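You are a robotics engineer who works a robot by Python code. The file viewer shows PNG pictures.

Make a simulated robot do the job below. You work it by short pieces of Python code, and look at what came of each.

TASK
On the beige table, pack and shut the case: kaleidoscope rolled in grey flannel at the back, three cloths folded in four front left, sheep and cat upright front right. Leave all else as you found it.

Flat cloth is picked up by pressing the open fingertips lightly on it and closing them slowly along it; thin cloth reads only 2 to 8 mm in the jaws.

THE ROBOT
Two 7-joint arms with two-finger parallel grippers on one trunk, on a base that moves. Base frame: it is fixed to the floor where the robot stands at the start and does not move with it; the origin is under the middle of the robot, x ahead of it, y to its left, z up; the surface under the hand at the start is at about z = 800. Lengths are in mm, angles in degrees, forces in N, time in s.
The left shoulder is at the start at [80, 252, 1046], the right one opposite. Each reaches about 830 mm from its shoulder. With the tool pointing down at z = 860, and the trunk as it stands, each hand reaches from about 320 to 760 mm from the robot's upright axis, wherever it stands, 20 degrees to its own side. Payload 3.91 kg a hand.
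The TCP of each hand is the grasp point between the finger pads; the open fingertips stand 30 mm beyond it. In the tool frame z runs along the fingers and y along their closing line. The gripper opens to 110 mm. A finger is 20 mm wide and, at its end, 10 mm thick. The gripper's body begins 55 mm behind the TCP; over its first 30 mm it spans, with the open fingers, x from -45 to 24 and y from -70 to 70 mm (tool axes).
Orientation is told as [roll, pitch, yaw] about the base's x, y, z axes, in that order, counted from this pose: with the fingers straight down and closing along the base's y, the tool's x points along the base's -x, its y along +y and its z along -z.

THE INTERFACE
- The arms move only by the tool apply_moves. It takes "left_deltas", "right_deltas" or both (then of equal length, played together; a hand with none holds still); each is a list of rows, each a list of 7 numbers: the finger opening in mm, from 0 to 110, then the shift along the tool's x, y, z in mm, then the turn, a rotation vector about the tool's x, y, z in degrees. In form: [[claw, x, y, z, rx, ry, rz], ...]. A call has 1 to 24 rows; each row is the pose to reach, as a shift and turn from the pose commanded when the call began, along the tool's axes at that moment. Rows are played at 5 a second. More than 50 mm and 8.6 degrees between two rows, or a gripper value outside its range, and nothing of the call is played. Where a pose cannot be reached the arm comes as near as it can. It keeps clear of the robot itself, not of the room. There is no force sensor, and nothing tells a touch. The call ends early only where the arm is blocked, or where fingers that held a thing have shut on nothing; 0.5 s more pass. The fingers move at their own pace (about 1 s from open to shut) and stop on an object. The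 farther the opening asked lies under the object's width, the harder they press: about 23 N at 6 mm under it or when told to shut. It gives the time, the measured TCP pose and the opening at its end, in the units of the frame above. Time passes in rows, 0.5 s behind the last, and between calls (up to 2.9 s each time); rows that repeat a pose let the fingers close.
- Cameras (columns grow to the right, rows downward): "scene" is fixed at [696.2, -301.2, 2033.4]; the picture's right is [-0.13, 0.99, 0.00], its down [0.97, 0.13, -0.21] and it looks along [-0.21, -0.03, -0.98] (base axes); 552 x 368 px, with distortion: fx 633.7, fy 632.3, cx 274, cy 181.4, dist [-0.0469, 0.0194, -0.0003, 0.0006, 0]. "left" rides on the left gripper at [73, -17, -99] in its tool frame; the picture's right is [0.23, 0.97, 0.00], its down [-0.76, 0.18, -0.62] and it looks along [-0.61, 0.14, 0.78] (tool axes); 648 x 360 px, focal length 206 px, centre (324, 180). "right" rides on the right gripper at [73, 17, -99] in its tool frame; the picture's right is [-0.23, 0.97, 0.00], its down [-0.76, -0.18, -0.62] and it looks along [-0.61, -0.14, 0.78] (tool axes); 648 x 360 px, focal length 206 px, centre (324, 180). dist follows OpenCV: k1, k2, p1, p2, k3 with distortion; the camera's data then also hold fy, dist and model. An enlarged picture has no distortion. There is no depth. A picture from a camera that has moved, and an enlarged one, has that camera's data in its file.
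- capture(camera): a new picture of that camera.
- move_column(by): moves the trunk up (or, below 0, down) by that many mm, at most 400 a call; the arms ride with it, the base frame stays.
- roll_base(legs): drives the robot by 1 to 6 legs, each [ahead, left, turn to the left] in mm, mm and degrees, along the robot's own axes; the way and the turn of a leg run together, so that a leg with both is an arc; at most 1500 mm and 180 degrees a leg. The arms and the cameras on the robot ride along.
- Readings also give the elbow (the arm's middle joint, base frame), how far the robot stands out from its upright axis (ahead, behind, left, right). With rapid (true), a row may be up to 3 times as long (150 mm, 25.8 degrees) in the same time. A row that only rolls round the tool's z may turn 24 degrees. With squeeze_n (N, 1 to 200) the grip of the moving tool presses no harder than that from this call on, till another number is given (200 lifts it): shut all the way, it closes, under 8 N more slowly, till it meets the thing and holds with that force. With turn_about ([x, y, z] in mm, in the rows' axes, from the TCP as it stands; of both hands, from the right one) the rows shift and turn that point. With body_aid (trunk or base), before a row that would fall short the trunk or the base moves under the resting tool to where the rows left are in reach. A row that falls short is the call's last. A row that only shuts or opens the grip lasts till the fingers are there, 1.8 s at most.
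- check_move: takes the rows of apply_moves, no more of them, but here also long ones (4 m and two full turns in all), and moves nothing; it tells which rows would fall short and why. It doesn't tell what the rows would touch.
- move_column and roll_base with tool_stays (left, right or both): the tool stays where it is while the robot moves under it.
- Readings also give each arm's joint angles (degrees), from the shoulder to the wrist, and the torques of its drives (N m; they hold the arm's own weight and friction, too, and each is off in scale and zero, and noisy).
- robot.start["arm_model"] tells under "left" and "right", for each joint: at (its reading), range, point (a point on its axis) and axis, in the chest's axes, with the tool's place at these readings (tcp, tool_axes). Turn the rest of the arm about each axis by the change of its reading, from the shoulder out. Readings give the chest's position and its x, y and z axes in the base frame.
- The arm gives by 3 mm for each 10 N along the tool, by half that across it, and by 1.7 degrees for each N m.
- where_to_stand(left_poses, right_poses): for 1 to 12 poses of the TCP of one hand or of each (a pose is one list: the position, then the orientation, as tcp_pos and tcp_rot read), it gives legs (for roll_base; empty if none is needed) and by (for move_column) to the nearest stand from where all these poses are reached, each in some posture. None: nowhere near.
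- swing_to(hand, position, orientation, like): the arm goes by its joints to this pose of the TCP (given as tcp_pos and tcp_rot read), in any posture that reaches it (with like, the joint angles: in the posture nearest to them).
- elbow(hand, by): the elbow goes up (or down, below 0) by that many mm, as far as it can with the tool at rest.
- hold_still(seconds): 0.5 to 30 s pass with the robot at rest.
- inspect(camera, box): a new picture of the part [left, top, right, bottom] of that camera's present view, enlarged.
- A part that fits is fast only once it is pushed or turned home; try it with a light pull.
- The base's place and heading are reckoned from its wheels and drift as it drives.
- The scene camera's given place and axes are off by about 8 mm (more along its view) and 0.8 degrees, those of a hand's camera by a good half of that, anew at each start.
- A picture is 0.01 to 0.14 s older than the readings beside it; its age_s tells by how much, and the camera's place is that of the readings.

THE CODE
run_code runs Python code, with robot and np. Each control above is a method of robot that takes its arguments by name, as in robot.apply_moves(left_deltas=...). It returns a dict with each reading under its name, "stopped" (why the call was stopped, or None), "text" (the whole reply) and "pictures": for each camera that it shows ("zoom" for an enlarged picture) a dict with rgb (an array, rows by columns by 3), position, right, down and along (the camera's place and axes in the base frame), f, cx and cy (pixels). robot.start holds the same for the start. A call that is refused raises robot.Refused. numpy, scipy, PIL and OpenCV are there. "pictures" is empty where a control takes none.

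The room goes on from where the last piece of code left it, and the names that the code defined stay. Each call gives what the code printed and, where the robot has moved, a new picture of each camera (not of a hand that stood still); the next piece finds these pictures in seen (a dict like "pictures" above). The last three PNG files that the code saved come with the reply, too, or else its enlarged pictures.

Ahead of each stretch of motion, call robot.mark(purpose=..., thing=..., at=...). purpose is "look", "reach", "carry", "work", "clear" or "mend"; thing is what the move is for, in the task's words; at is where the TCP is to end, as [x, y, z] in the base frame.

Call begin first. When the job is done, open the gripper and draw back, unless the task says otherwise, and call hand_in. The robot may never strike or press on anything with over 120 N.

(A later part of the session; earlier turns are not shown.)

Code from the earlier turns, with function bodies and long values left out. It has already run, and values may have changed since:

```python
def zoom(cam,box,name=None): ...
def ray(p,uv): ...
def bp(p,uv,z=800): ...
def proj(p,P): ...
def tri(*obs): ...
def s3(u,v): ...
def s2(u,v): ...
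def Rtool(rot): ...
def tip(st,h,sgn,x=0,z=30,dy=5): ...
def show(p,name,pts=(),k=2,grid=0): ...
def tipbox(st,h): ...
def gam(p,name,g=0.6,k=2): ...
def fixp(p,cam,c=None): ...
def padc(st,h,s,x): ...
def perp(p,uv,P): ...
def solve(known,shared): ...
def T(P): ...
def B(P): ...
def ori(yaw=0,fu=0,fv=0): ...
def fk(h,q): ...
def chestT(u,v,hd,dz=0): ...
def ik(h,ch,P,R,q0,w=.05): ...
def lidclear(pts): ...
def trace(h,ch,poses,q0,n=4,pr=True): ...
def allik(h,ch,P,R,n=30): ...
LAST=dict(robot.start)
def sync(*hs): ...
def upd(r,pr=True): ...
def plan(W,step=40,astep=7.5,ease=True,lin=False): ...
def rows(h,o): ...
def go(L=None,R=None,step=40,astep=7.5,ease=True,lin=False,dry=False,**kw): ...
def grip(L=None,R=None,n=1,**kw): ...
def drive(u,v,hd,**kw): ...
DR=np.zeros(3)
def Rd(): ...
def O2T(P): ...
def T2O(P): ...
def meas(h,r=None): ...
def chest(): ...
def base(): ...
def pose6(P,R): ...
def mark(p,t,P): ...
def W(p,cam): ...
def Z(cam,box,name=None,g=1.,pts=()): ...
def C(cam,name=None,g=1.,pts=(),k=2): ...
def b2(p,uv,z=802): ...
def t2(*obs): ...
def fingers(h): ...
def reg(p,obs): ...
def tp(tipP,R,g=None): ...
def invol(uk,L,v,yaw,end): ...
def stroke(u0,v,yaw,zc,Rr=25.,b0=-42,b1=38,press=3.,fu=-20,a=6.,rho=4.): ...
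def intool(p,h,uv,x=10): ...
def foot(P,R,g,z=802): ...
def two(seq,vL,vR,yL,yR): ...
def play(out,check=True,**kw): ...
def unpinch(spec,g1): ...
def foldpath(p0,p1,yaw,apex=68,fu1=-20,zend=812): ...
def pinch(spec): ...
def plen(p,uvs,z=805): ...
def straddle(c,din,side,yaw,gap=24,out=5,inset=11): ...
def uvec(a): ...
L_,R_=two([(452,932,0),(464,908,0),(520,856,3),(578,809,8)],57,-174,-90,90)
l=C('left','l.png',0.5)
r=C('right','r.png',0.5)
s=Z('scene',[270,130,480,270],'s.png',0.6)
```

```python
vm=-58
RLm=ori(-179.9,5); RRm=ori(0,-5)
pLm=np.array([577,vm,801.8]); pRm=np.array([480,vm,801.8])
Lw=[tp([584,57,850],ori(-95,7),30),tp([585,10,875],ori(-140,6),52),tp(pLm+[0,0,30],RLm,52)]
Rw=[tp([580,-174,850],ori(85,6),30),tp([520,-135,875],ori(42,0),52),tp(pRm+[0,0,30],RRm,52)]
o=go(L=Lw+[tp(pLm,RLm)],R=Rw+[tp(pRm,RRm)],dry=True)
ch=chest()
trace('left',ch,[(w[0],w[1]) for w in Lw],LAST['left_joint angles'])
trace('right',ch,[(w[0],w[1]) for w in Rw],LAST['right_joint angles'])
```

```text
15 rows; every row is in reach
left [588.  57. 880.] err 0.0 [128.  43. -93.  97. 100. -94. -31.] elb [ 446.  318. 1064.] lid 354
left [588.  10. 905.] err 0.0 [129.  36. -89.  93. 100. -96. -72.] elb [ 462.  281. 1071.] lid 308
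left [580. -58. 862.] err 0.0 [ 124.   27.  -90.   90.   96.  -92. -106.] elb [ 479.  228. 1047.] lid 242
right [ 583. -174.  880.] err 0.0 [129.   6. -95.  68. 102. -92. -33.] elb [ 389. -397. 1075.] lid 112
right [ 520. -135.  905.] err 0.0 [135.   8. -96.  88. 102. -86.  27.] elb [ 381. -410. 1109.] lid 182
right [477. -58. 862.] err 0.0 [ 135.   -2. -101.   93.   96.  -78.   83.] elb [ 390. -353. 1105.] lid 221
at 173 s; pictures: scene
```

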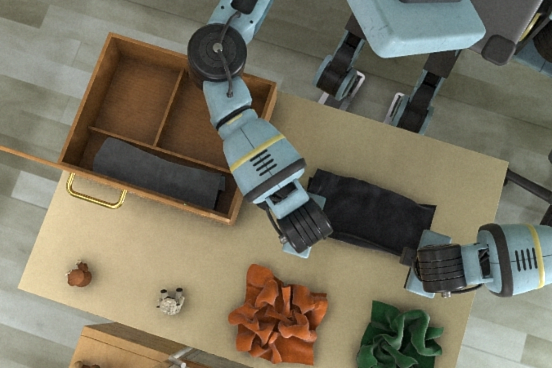

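```python
mark('clear','black cloth',[588,57,880])
grip(L=26,R=26)
mark('reach','black cloth',pLm+[0,0,60])
go(L=Lw,R=Rw,step=35)
fp=foot(pLm,RLm,52)+foot(pRm,RRm,52)
l=C('left','l.png',0.5,fp); r=C('right','r.png',0.5,fp); s=Z('scene',[270,130,480,270],'s.png',0.6,fp)
```

```text
t 174.0 | l [582.   56.5 838.6] err [-0.2 -0.5 -0.1] w 25.9 q [125  44 -94  98  98 -90 -26] | r [ 582. -175.  839.] err [-0.1 -1.   0.3] w 26.2 q [126   5 -96  66 101 -90 -40]
t 177.2 | l [579.6 -58.2 861.5] err [ 0.  -0.2 -0.2] w 51.8 q [ 124   27  -89   90   95  -93 -106] | r [477.1 -58.1 861.6] err [-0.3 -0.1 -0.1] w 52.4 q [ 137   -2 -102   93   98  -77   83]
at 177 s; pictures: scene, right, left, l.png, r.png, s.png
```

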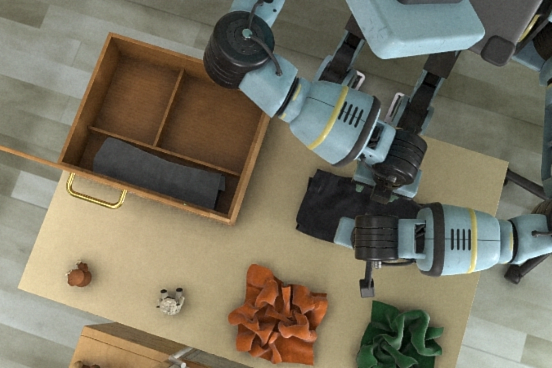

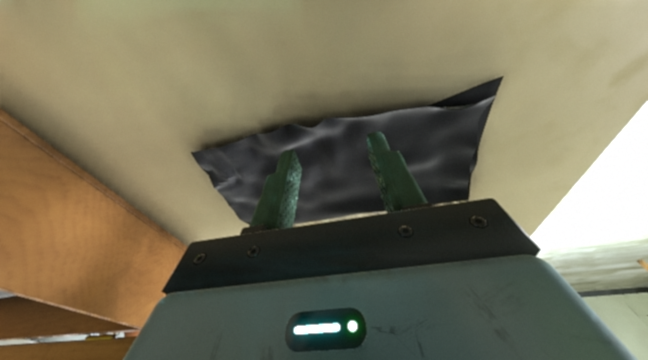

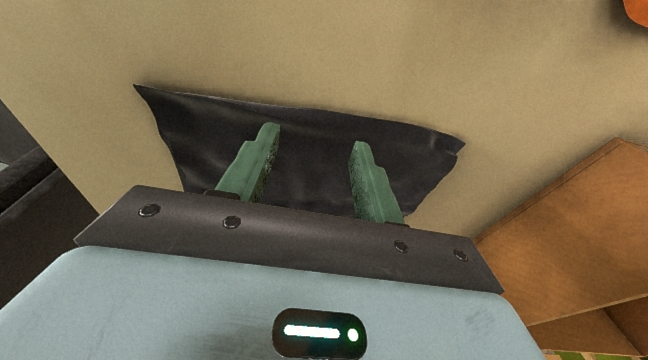

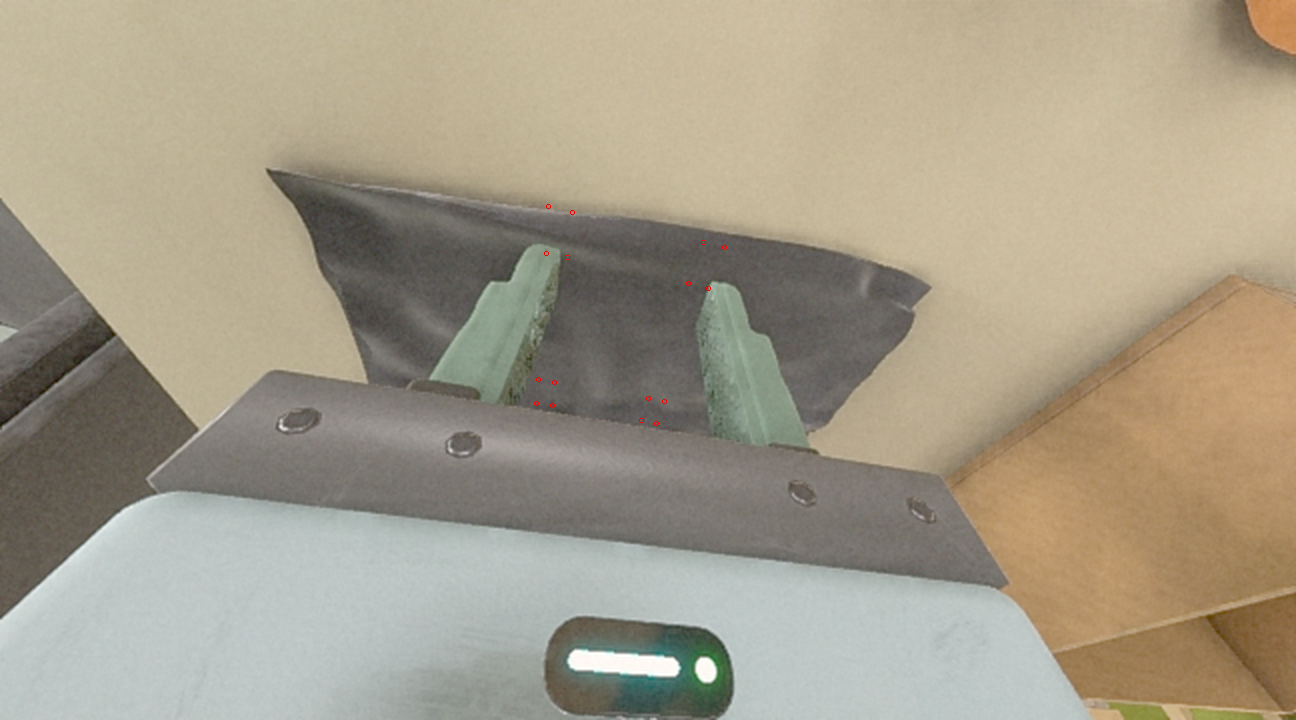

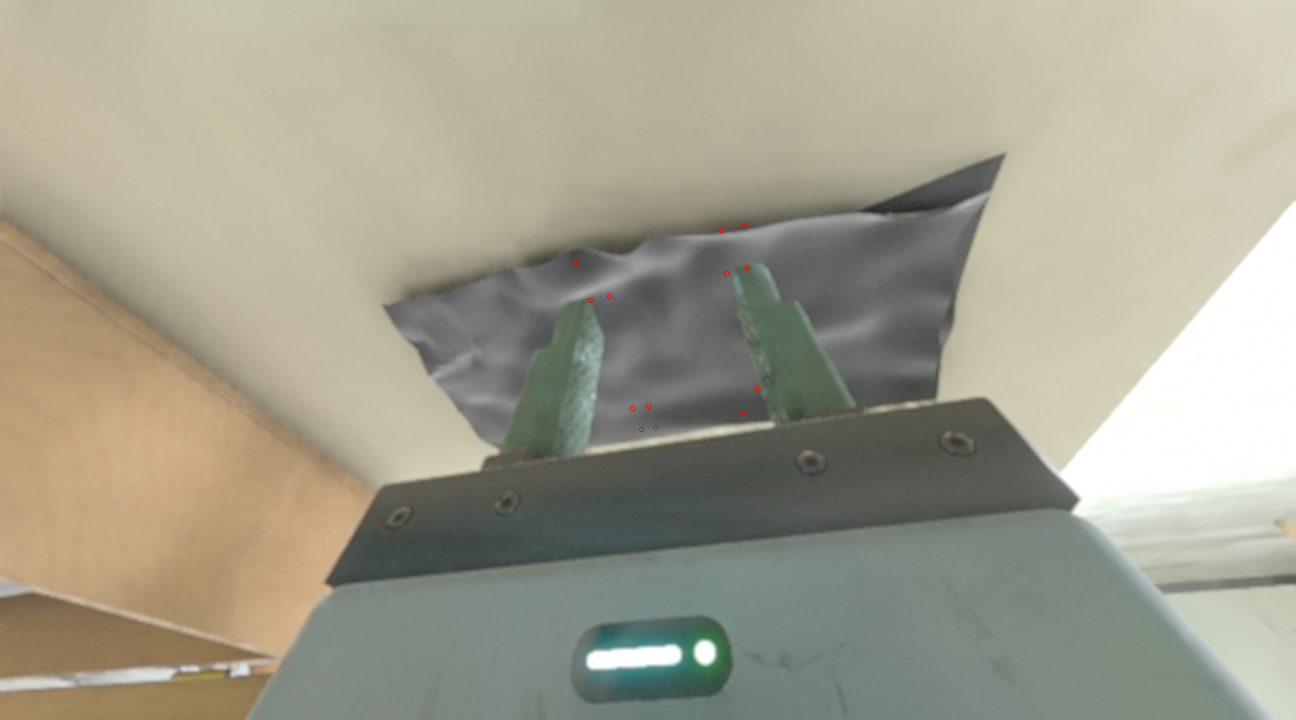

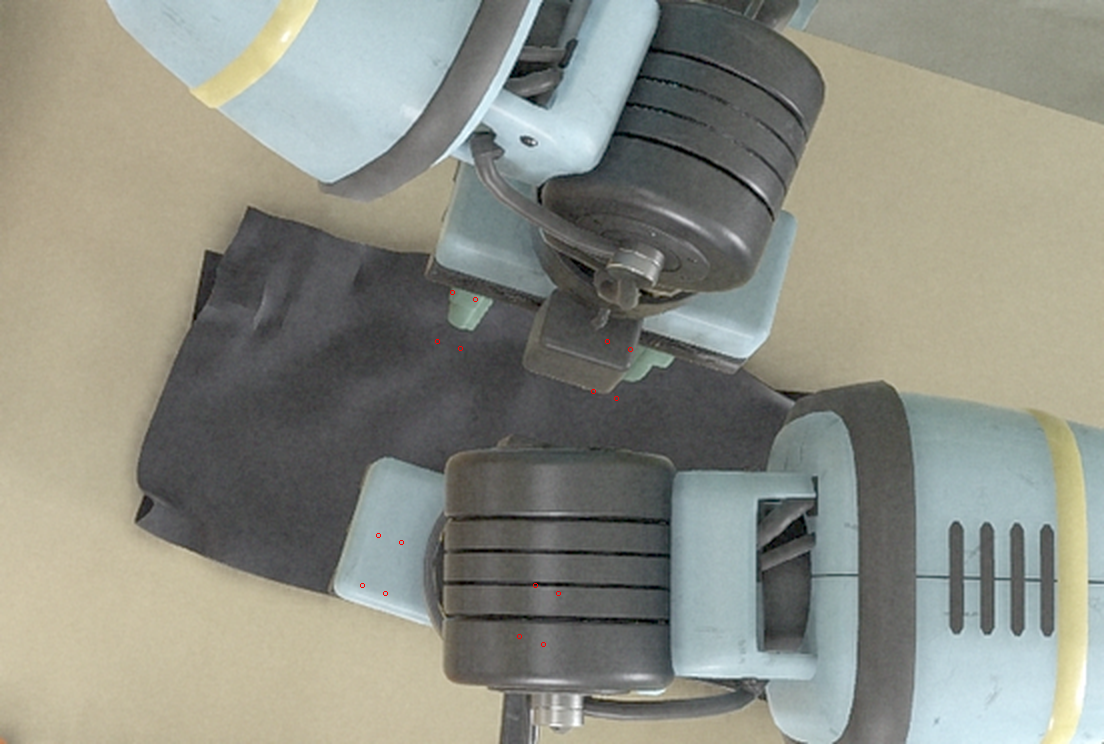

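```python
r=Z('right',[180,60,520,250],'r.png',0.45,fp)
r0=C('right')
for uv in [(1005,153),(940,180),(865,210),(385,305),(640,245),(990,192)]: print(uv,b2(r0,uv,802).round(0),b2(r0,uv,812).round(0))
l0=C('left')
for uv in [(267,169),(560,211),(720,232),(930,287)]: print(uv,b2(l0,uv,802).round(0),b2(l0,uv,808).round(0))
```

```text
(1005, 153) [464.  69. 802.] [459.  61. 812.]
(940, 180) [469.  48. 802.] [464.  42. 812.]
(865, 210) [474.  23. 802.] [469.  18. 812.]
(385, 305) [ 471. -183.  802.] [ 465. -174.  812.]
(640, 245) [469. -65. 802.] [464. -64. 812.]
(990, 192) [478.  68. 802.] [472.  60. 812.]
(267, 169) [577.  78. 802.] [580.  73. 808.]
(560, 211) [586. -27. 802.] [589. -28. 808.]
(720, 232) [593. -89. 802.] [595. -87. 808.]
(930, 287) [ 590. -183.  802.] [ 593. -178.  808.]
at 177 s; pictures: r.png
```

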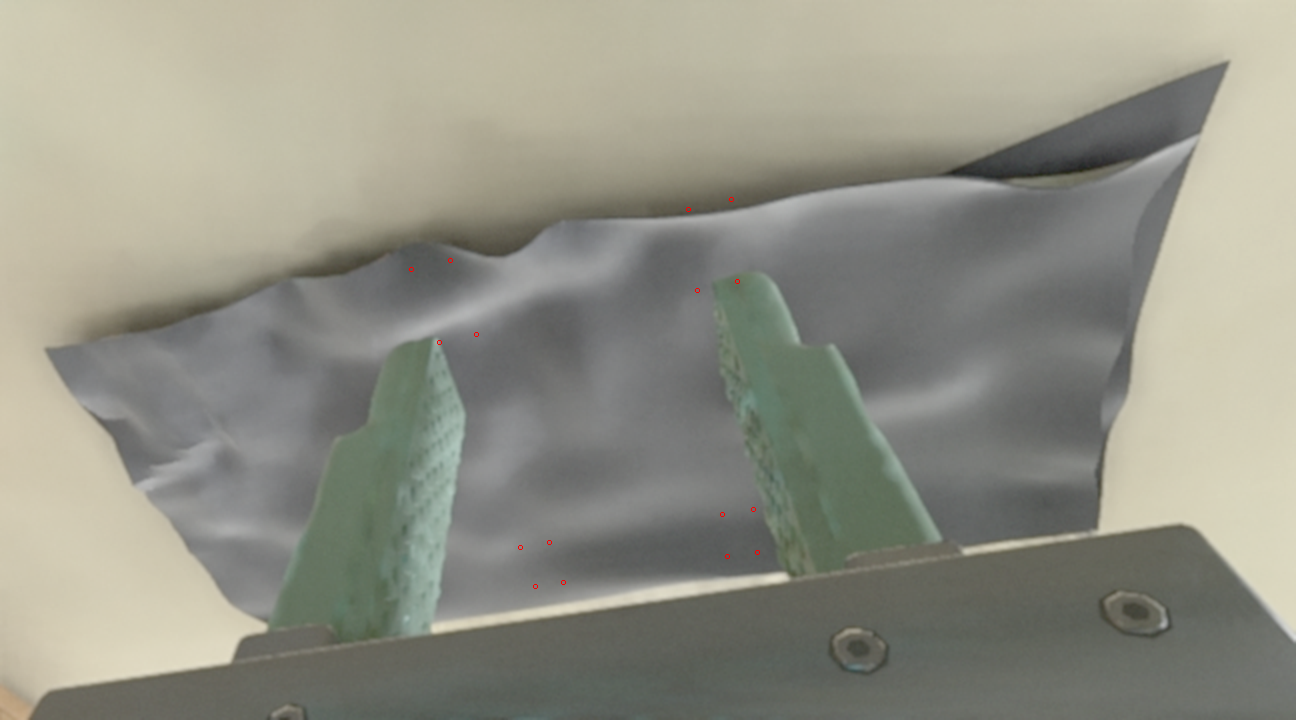

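```python
for un,ln,uf,lf in [(493,-3,579,6),(493,-4,580,6),(492,-5,580,6),(490,-5,580,6),(488,-5,580,6),(486,-5,580,6),(494,-2,578,6)]:
    RLm=ori(-179.9,lf); RRm=ori(0,ln); pLm=np.array([uf,vm,801.8]); pRm=np.array([un,vm,801.8])
    print(un,ln,uf,lf,end=' ')
    o=go(L=[tp(pLm+[0,0,10],RLm),tp(pLm,RLm)],R=[tp(pRm+[0,0,10],RRm),tp(pRm,RRm)],dry=True,step=[14,6])
```

```text
493 -3 579 6 5 rows; every row is in reach
493 -4 580 6 5 rows; every row is in reach
492 -5 580 6 5 rows; every row is in reach
490 -5 580 6 5 rows; every row is in reach
488 -5 580 6 5 rows; every row is in reach
486 -5 580 6 5 rows; every row is in reach
494 -2 578 6 5 rows; every row is in reach
at 177 s; pictures: scene
```

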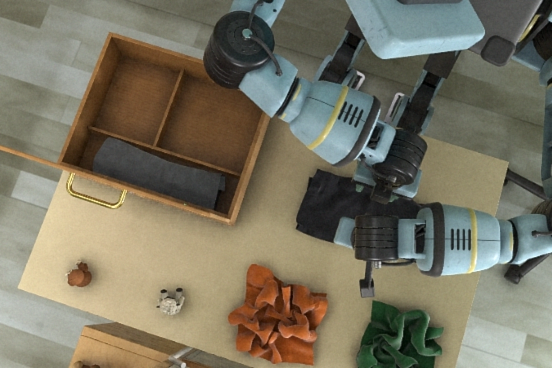

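```python
for un,ln,uf,lf in [(500,-2,575,4),(505,0,570,3),(515,0,560,0)]:
    RLm=ori(-179.9,lf); RRm=ori(0,ln); pLm=np.array([uf,vm,801.8]); pRm=np.array([un,vm,801.8])
    print(un,ln,uf,lf,end=' ')
    o=go(L=[tp(pLm+[0,0,10],RLm),tp(pLm,RLm)],R=[tp(pRm+[0,0,10],RRm),tp(pRm,RRm)],dry=True,step=[14,6])
PR,RR=meas('right'); PL,RL=meas('left')
pts=[PR+RR@np.array([x,y,z]) for x in(-45,) for y in(-19,19) for z in(-60,-90)]+[PL+RL@np.array([x,y,z]) for x in(-45,) for y in(-19,19) for z in(-60,-90)]
s=Z('scene',[340,170,420,240],'s.png',0.7,pts)
```

```text
500 -2 575 4 5 rows; every row is in reach
505 0 570 3 6 rows; right hand would fall short: row 4, 5, 6 (row 4: the arm would meet the other arm; short by 4.0 mm and 0.0 degrees; another posture of the arm reaches the last pose; with body_aid the robot looks for a place from which the rows are in reach)
515 0 560 0 6 rows; every row is in reach
at 177 s; pictures: scene, s.png
```

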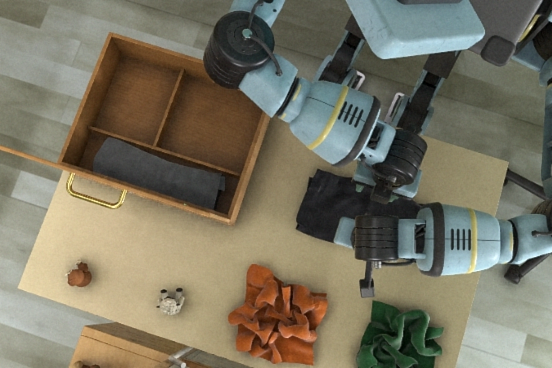

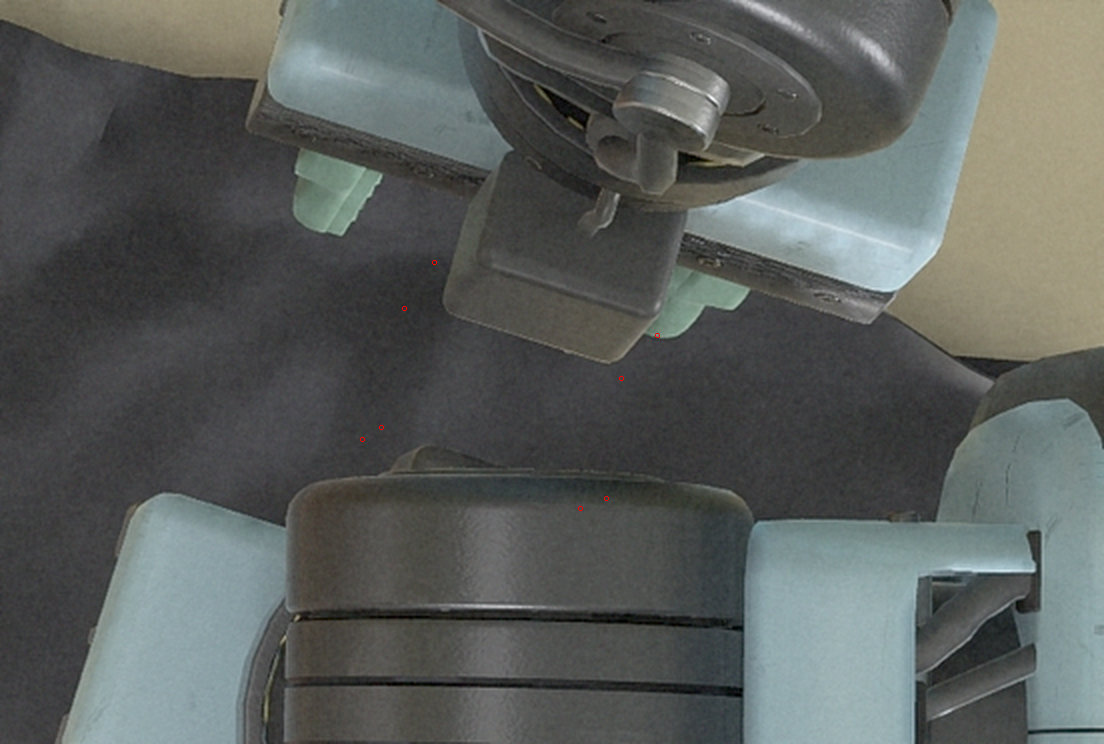

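```python
RLm=ori(-179.9,6); RRm=ori(0,-3); pLm=np.array([579,vm,802.6]); pRm=np.array([493,vm,802.2])
mark('reach','black cloth',pLm+[0,0,30])
go(L=[tp(pLm+[0,0,10],RLm),tp(pLm,RLm)],R=[tp(pRm+[0,0,10],RRm),tp(pRm,RRm)],step=[14,6])
mark('work','black cloth',pLm+[0,0,30])
pinch({'left':[0,0,0],'right':[0,0,0]})
l=C('left','l.png',0.5); r=C('right','r.png',0.5); r=Z('right',[260,70,400,170],'r2.png',0.45)
```

```text
t 178.4 | l [582.  -58.2 834.5] err [-0.2 -0.2  2.1] w 51.8 q [ 122   26  -91   89   94  -90 -107] | r [491.7 -58.4 835.4] err [ 0.2 -0.4  3.2] w 52.1 q [ 133   -3 -103   88   97  -76   80]
t 187.2 | l [581.9 -58.6 834.4] err [-0.2 -0.6  2. ] w 3.8 q [ 122   26  -91   88   94  -90 -107] | r [491.8 -58.3 835.4] err [ 0.3 -0.3  3.2] w 2.7 q [ 133   -3 -103   88   97  -76   79]
at 187 s; pictures: scene, right, left, l.png, r.png, r2.png
```

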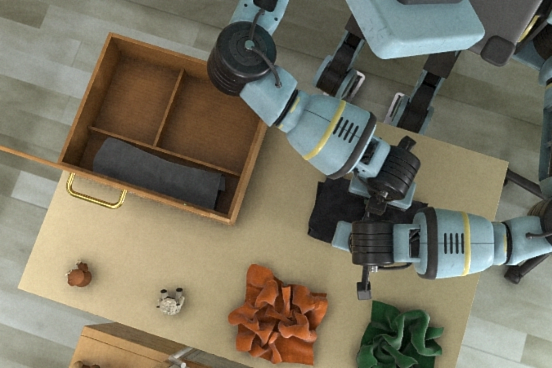

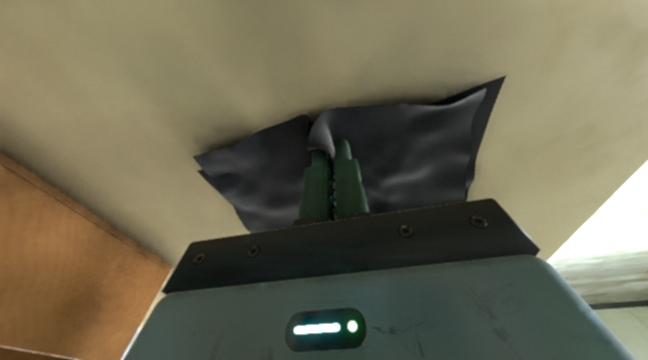

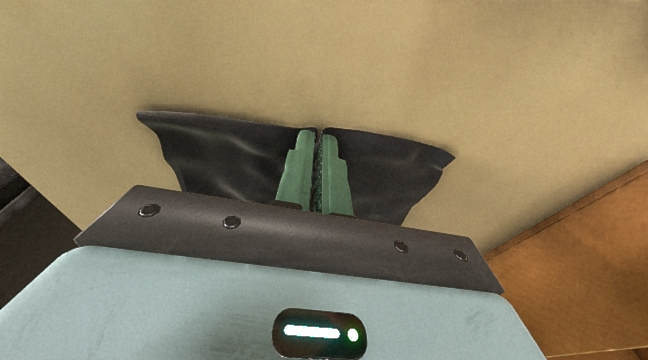

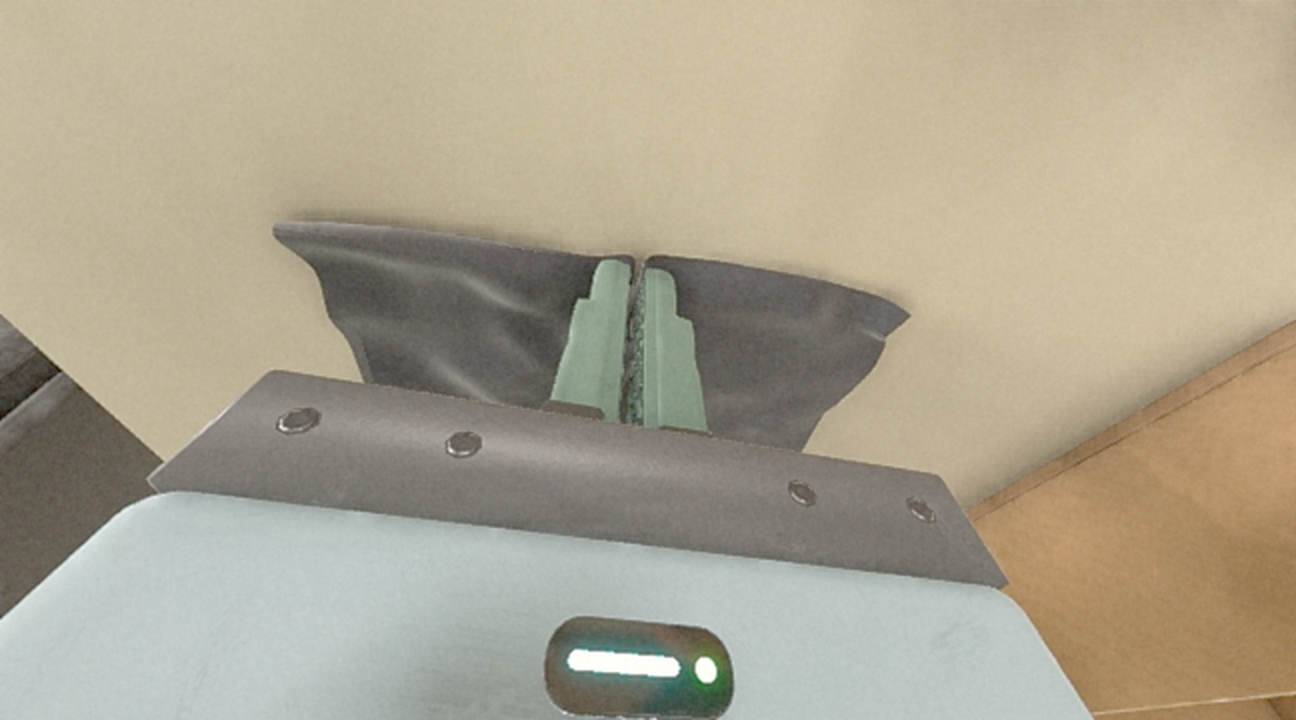

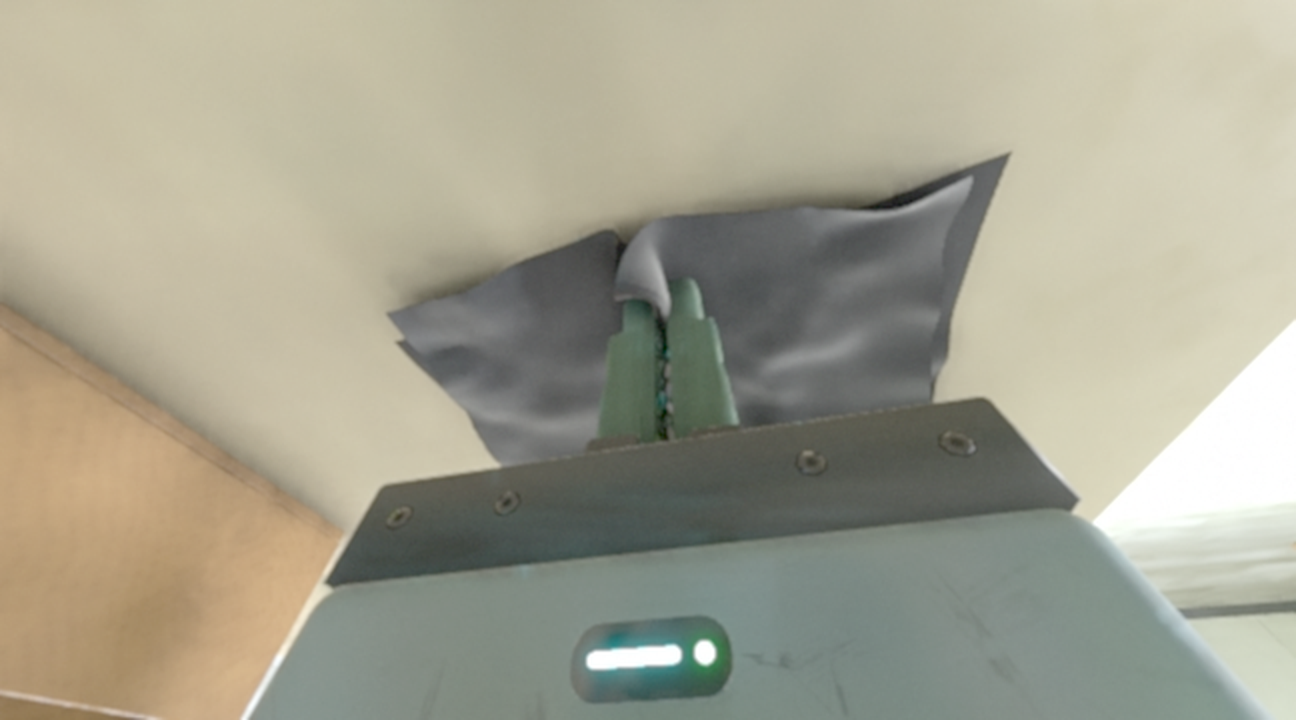

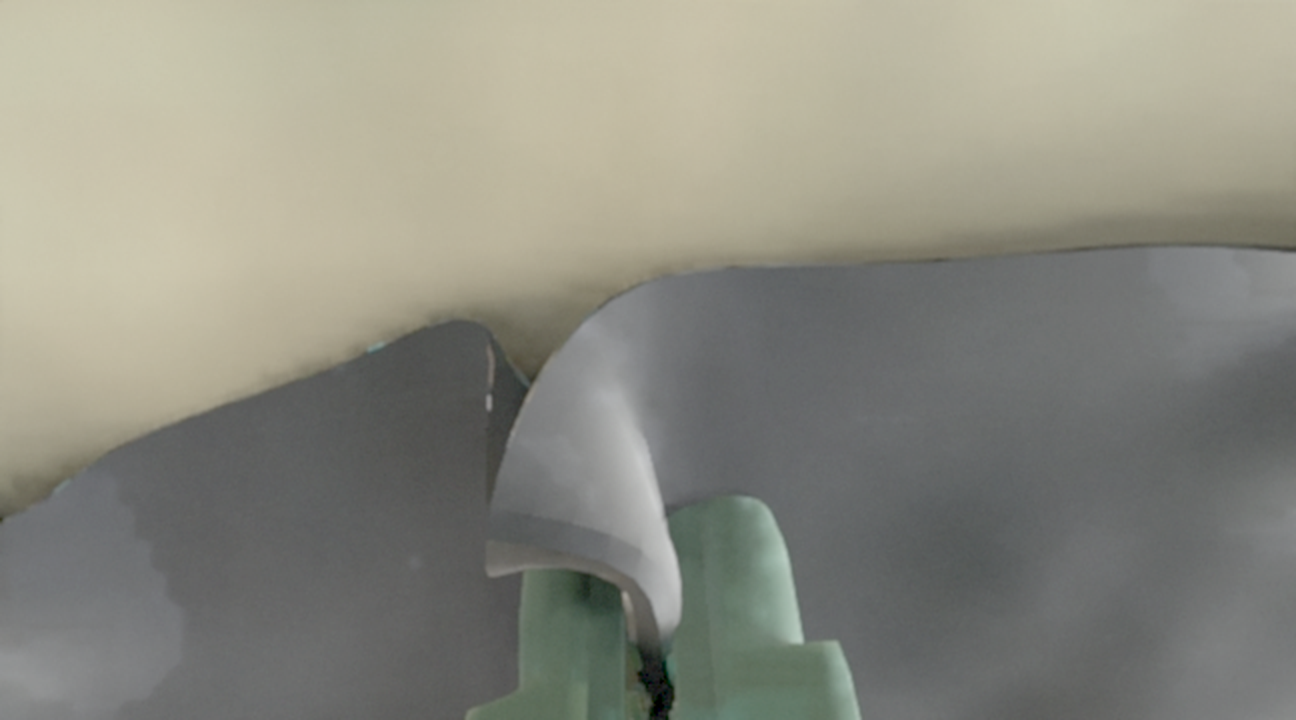

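```python
r0=C('right')
for uv in [(1011,152),(972,177),(388,313),(397,342),(880,205)]: print(uv,b2(r0,uv,802).round(0))
l0=C('left')
for uv in [(274,228),(910,315)]: print(uv,b2(l0,uv,804).round(0))
s=Z('scene',[290,160,440,260],'s.png',0.6)
```

```text
(1011, 152) [466.  52. 802.]
(972, 177) [471.  42. 802.]
(388, 313) [ 474. -161.  802.]
(397, 342) [ 488. -167.  802.]
(880, 205) [473.  16. 802.]
(274, 228) [574.  58. 804.]
(910, 315) [ 593. -159.  804.]
at 187 s; pictures: s.png
```

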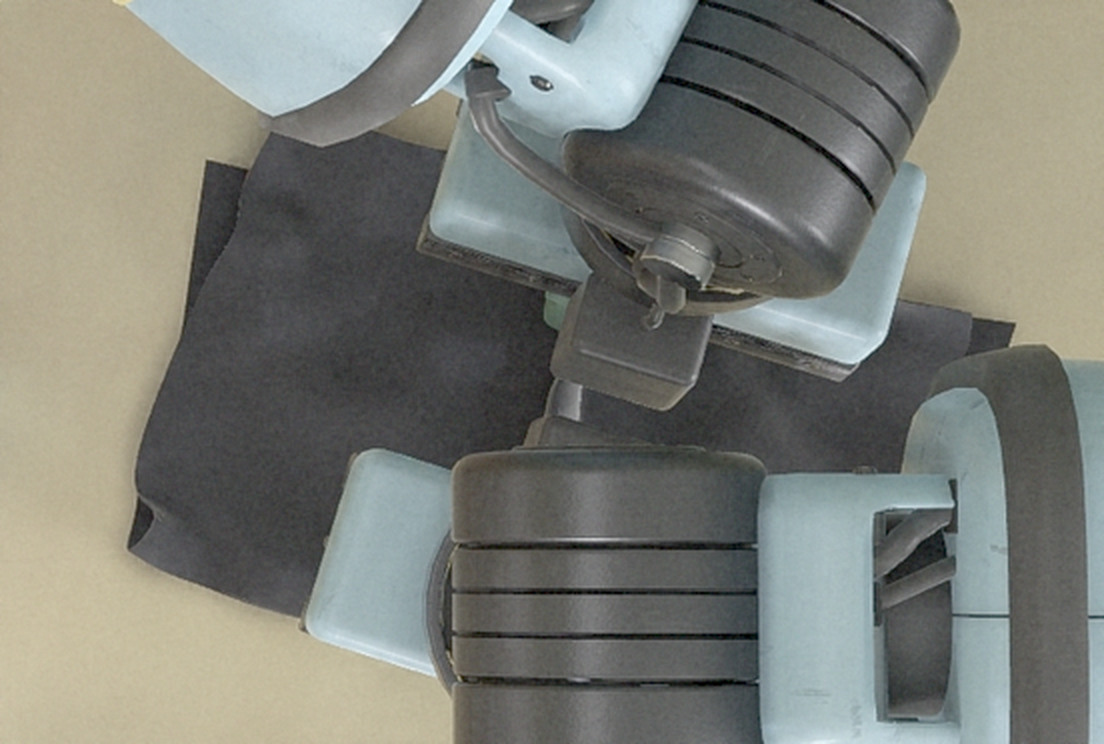

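```python
mark('carry','black cloth',[560,vm,975])
def pair(un,v,z,sp=86,fv=0,ln=-3,lf=6): return tp([un+sp,v,z],ori(-179.9,lf,fv)),tp([un,v,z],ori(0,ln,fv))
a=[pair(493,vm,825),pair(490,vm,875),pair(480,vm,935)]
go(L=[x[0] for x in a],R=[x[1] for x in a],step=[12,25,30])
l=Z('left',[250,50,400,180],'l.png',0.5); r=Z('right',[255,60,405,190],'r.png',0.45)
```

```text
t 189.2 | l [569.3 -58.  965. ] err [ 0.2 -0.   0.2] w 3.8 q [ 133   26  -84   88  104 -102 -105] | r [478.4 -58.5 965.4] err [-0.1 -0.5  0.4] w 2.7 q [144  -1 -93  88 108 -87  78]
at 190 s; pictures: scene, right, left, l.png, r.png
```

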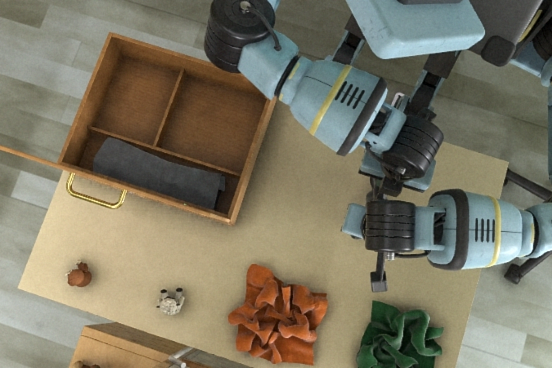

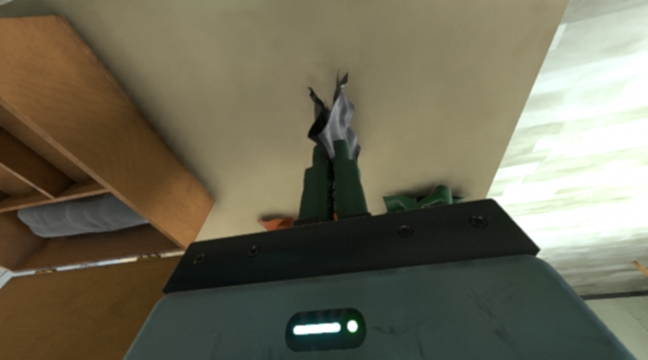

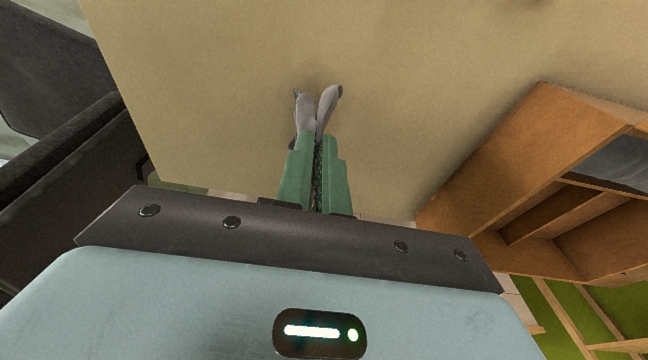

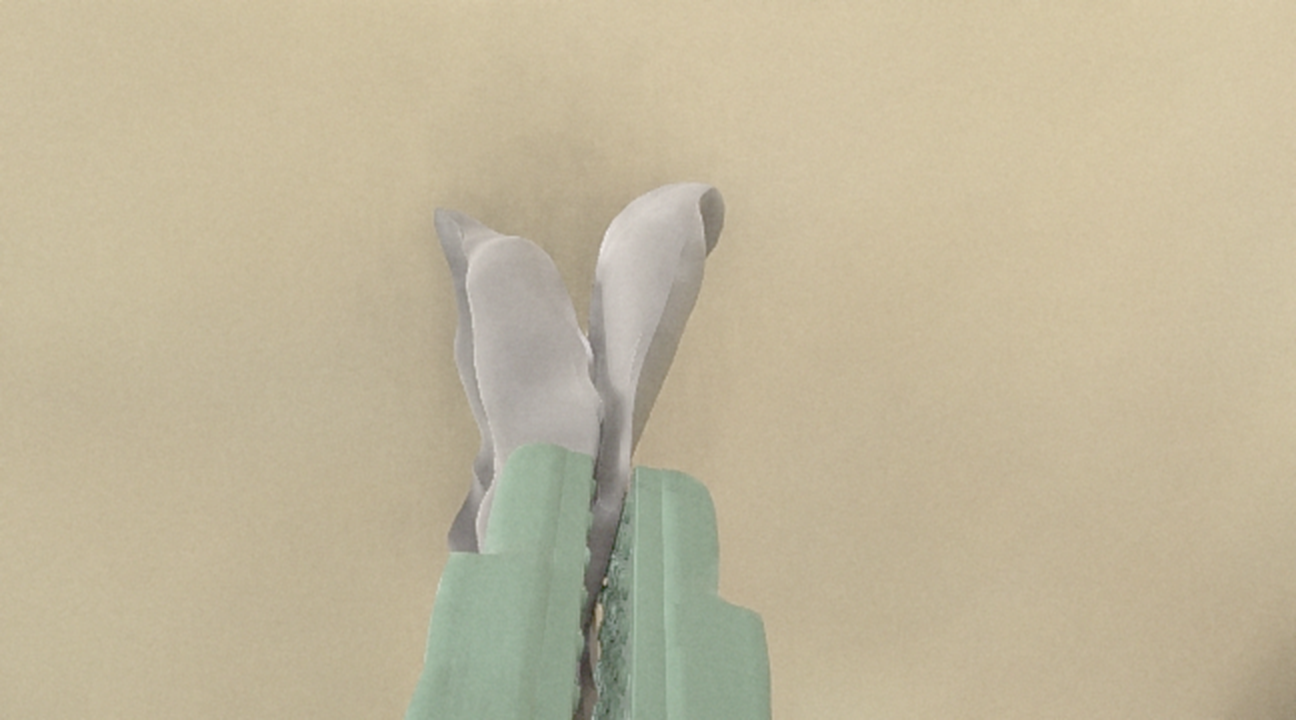

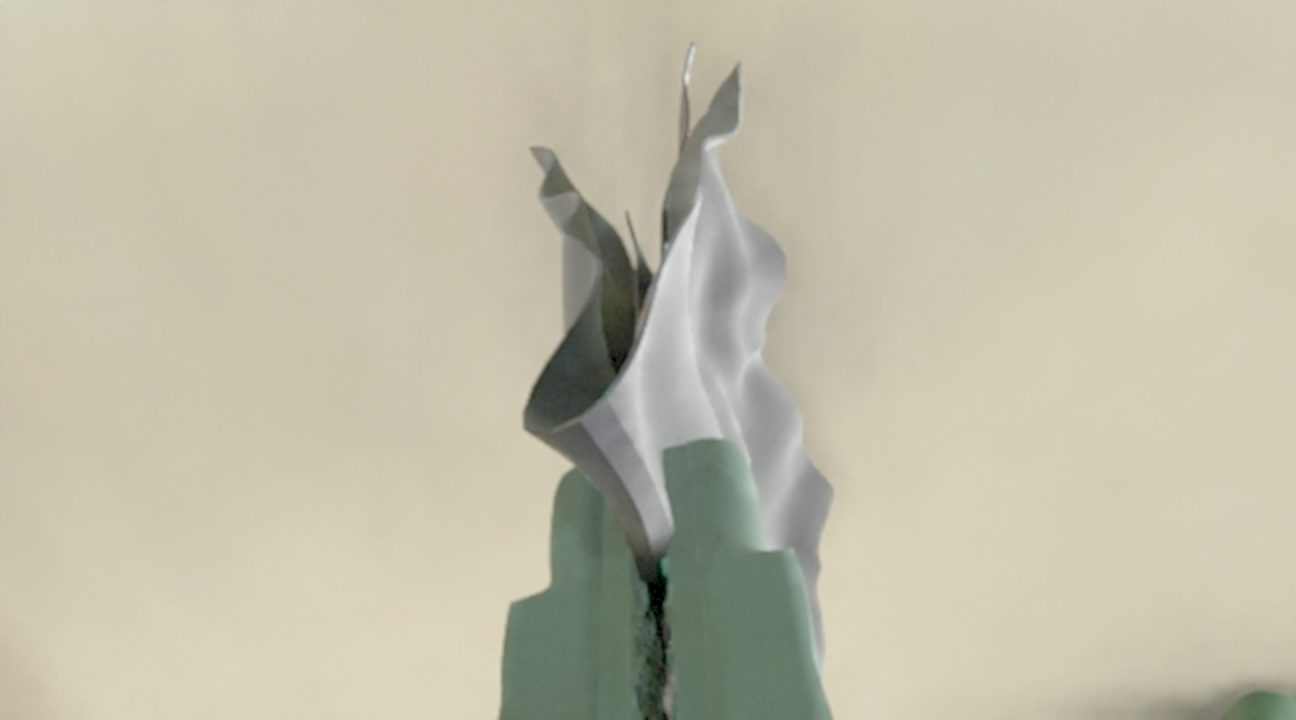

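```python
a=[pair(455,-75,990),pair(409,-135,1025)]
o=go(L=[x[0] for x in a],R=[x[1] for x in a],step=35,dry=True)
ch=chestT(30,-260,-10.4)
b=[pair(409,-325,1025),pair(409,-325,935),pair(409,-400,858,fv=-5),pair(409,-448,818,fv=-12)]
qL=trace('left',ch,[x[0][:2] for x in b],LAST['left_joint angles']); qR=trace('right',ch,[x[1][:2] for x in b],LAST['right_joint angles'])
```

```text
6 rows; right hand would fall short: row 5, 6 (row 5: the arm would meet the robot's body; short by 8.0 mm and 0.0 degrees; the last pose is in reach with the trunk moved by 50.0 mm; with body_aid the robot looks for a place from which the rows are in reach)
left [ 498. -325. 1055.] err 0.0 [ 141.   14.  -79.   86.  113. -106.  -92.] elb [ 472.  -34. 1153.] lid 152
left [ 498. -325.  965.] err 0.0 [133.  16. -84.  94. 106. -98. -90.] elb [ 484.  -22. 1107.] lid 141
left [ 498. -403.  888.] err 0.0 [128.   0. -91.  78. 101. -95. -92.] elb [ 477. -113. 1073.] lid 131
left [ 498. -454.  847.] err 0.0 [125. -15. -96.  57.  99. -98. -98.] elb [ 443. -195. 1052.] lid 126
right [ 407. -325. 1055.] err 0.0 [153.  14. -85. 106. 118. -93.  83.] elb [ 336. -625. 1210.] lid 263
right [ 407. -325.  965.] err 0.0 [145.  15. -92. 113. 108. -85.  88.] elb [ 355. -630. 1170.] lid 252
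right [ 407. -403.  888.] err 0.0 [137.  31. -99. 125.  97. -77.  83.] elb [ 326. -717. 1114.] lid 243
right [ 407. -454.  847.] err 0.0 [ 131.   44. -102.  128.   92.  -69.   73.] elb [ 279. -775. 1076.] lid 237
at 191 s; pictures: scene
```

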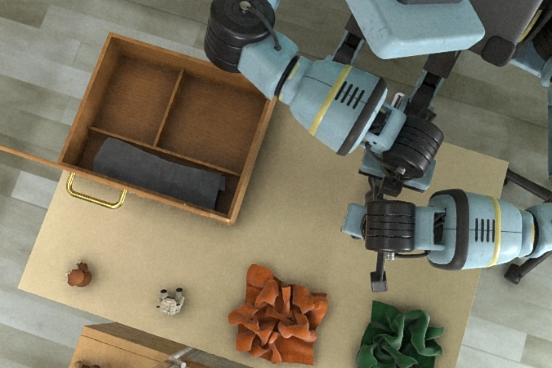

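```python
mark('carry','black cloth',[498,-454,847])
a=[pair(462,-75,990),pair(440,-115,1025)]
go(L=[x[0] for x in a],R=[x[1] for x in a],step=35)
b0=base(); print(b0)
drive(b0[0]-31,b0[1]-212,b0[2])
l=C('left','l.png',0.6); r=C('right','r.png',0.6); s=C('scene','s.png',0.7)
```

```text
t 192.0 | l [ 529.  -115.5 1055. ] err [-0.1 -0.5  0.2] w 3.8 q [ 144   16  -84   81  115 -106  -99] | r [ 438.6 -115.7 1055.1] err [ 0.2 -0.7  0.1] w 2.7 q [152   9 -86  96 117 -94  79]
[ 30.  -69.6 -10.4]
t 194.7 stopped None
  left [ 498.9 -325.8 1054.6] err [0. 0. 0.] w 3.8 q [ 144.   16.  -84.   81.  114. -106.  -99.] elb [ 435.  -41. 1158.]
  right [ 408.4 -325.9 1054.8] err [0. 0. 0.] w 2.7 q [153.   9. -86.  96. 116. -95.  79.] elb [ 314. -619. 1203.]
base [   1.2 -280.   -10.4]
at 195 s; pictures: scene, right, left, l.png, r.png, s.png
```

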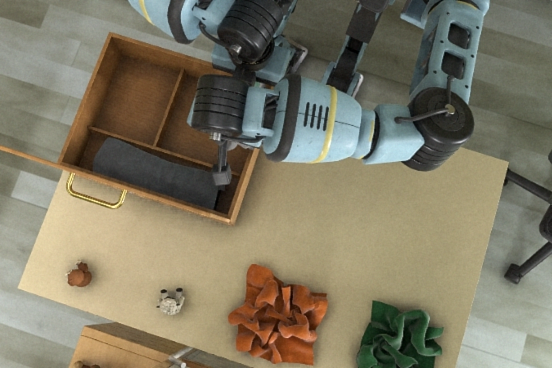

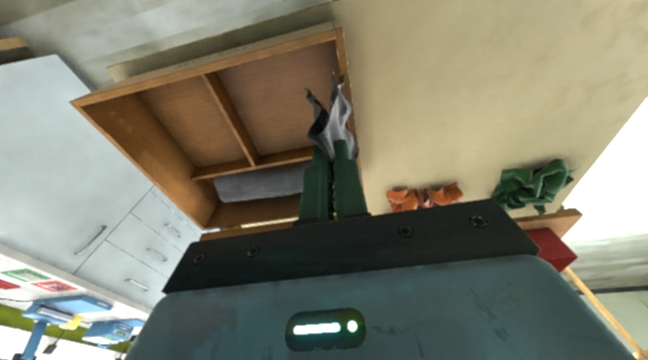

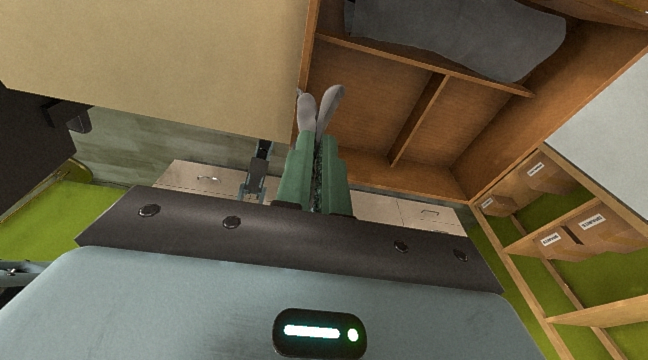

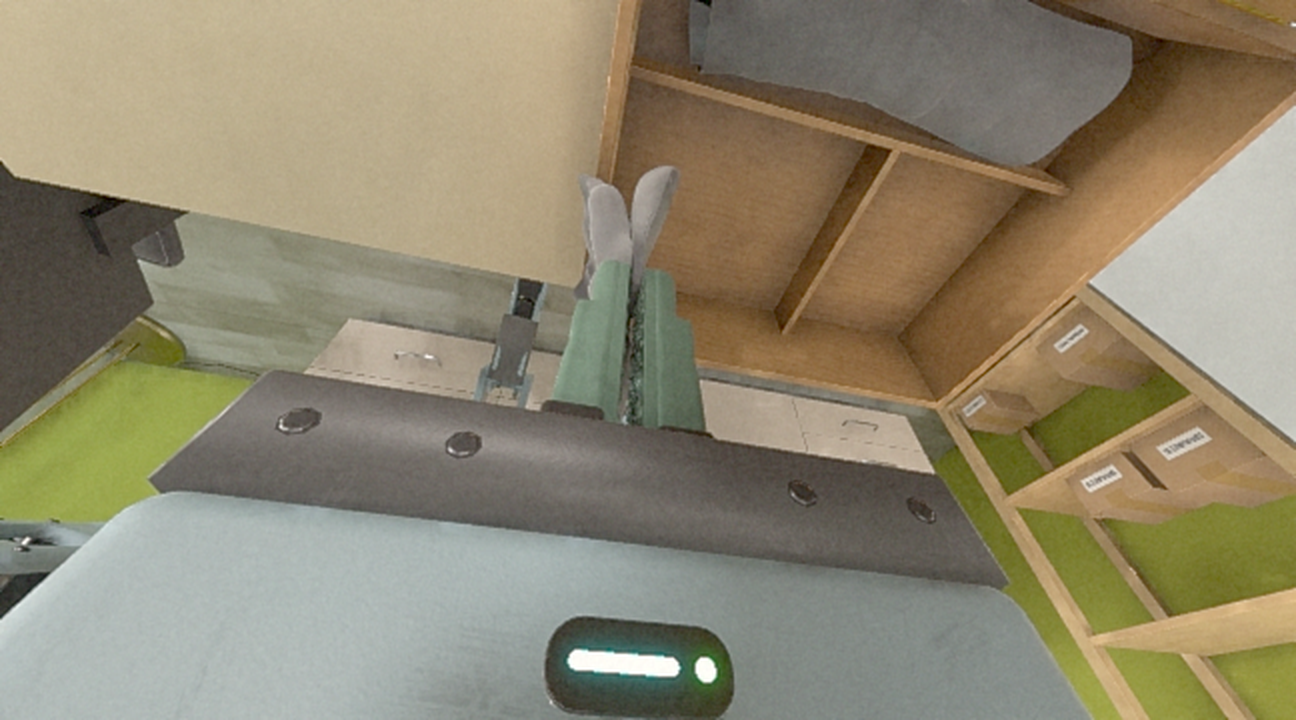

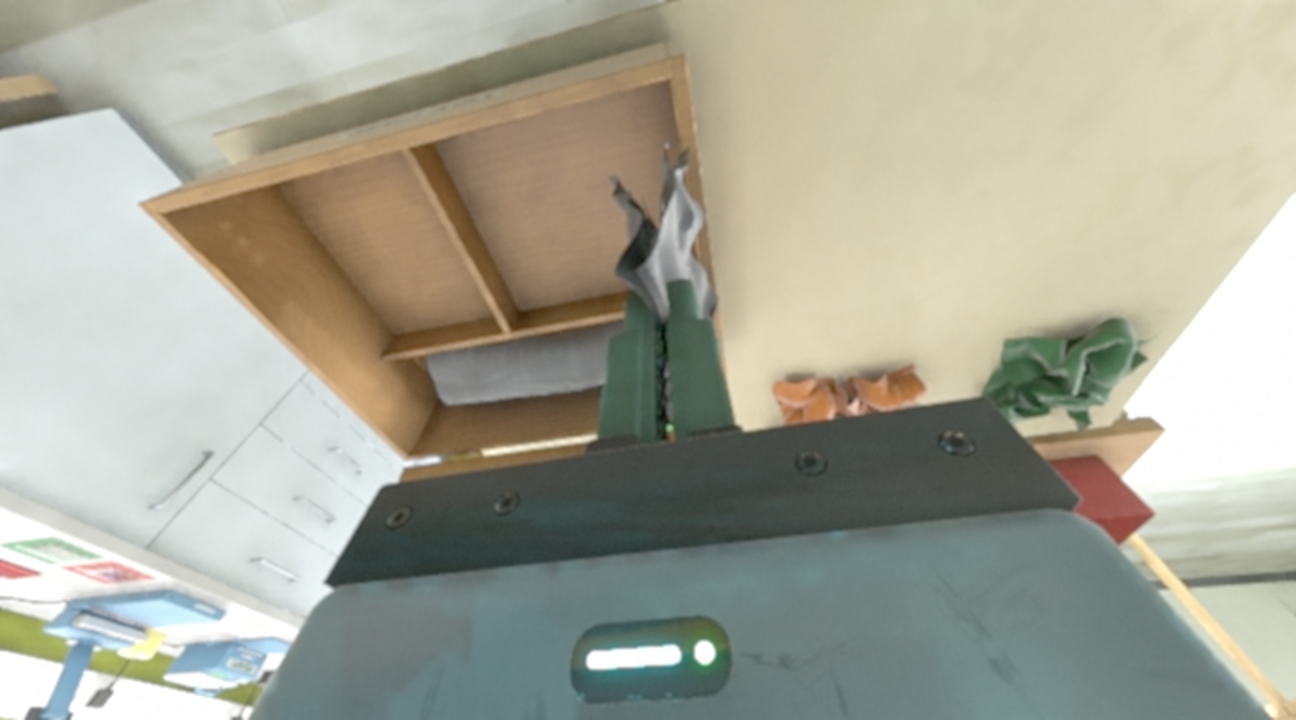

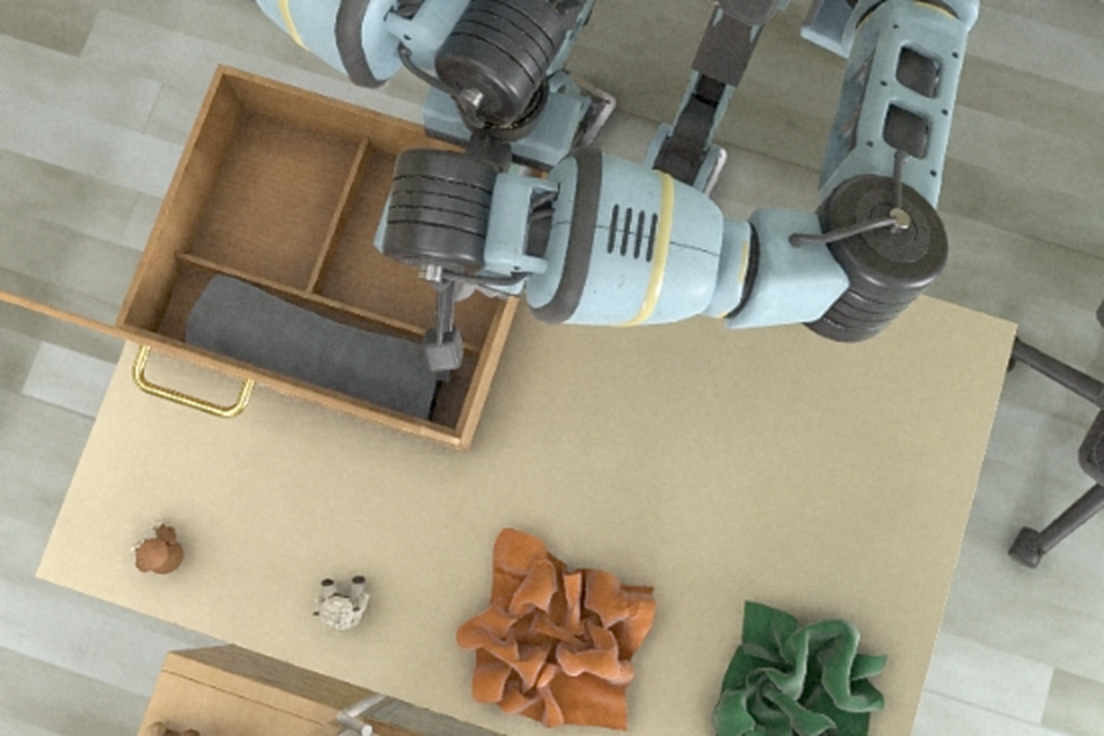

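```python
for uv,z in [((684,55),900),((141,203),900),((669,80),900),((510,330),847),((407,150),847),((384,355),847)]: print('r',uv,b2(r,uv,z).round(0))
for uv,z in [((893,152),847),((787,332),847),((634,72),847),((940,405),900),((1070,190),847)]: print('l',uv,b2(l,uv,z).round(0))
for uv,z in [((220,66),900),((468,448),900),((310,291),847),((368,140),847),((479,350),847)]: print('s',uv,b2(s,uv,z).round(0))
print(DR)
```

```text
r (684, 55) [ 350. -301.  900.]
r (141, 203) [ 350. -632.  900.]
r (669, 80) [ 358. -310.  900.]
r (510, 330) [ 522. -487.  847.]
r (407, 150) [ 365. -489.  847.]
r (384, 355) [ 523. -618.  847.]
l (893, 152) [ 524. -487.  847.]
l (787, 332) [ 362. -491.  847.]
l (634, 72) [ 528. -310.  847.]
l (940, 405) [ 356. -630.  900.]
l (1070, 190) [ 531. -621.  847.]
s (220, 66) [ 353. -636.  900.]
s (468, 448) [ 629. -289.  900.]
s (310, 291) [ 526. -490.  847.]
s (368, 140) [ 363. -488.  847.]
s (479, 350) [ 531. -315.  847.]
[ 0.  -0.5  0. ]
at 195 s; pictures: none, as the robot has not moved
```

```python
b=[pair(409,-331,985),pair(409,-332,935),pair(409,-338,916),pair(409,-364,895,fv=-2),pair(409,-408,857,fv=-7),pair(409,-451,820,fv=-12)]
go(L=[x[0] for x in b],R=[x[1] for x in b],step=[30,30,20,20,20,18])
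l=C('left','l.png',0.5); r=C('right','r.png',0.5)
```

```text
t 198.4 | l [ 498.  -457.4  849.5] err [-0.1 -0.2  0.3] w 4.1 q [ 127  -12  -97   54  100  -99 -103] | r [ 407.6 -457.6  849.4] err [ 0.2 -0.3  0.1] w 2.7 q [ 132   38 -100  121   94  -70   71]
at 198 s; pictures: scene, right, left, l.png, r.png
```

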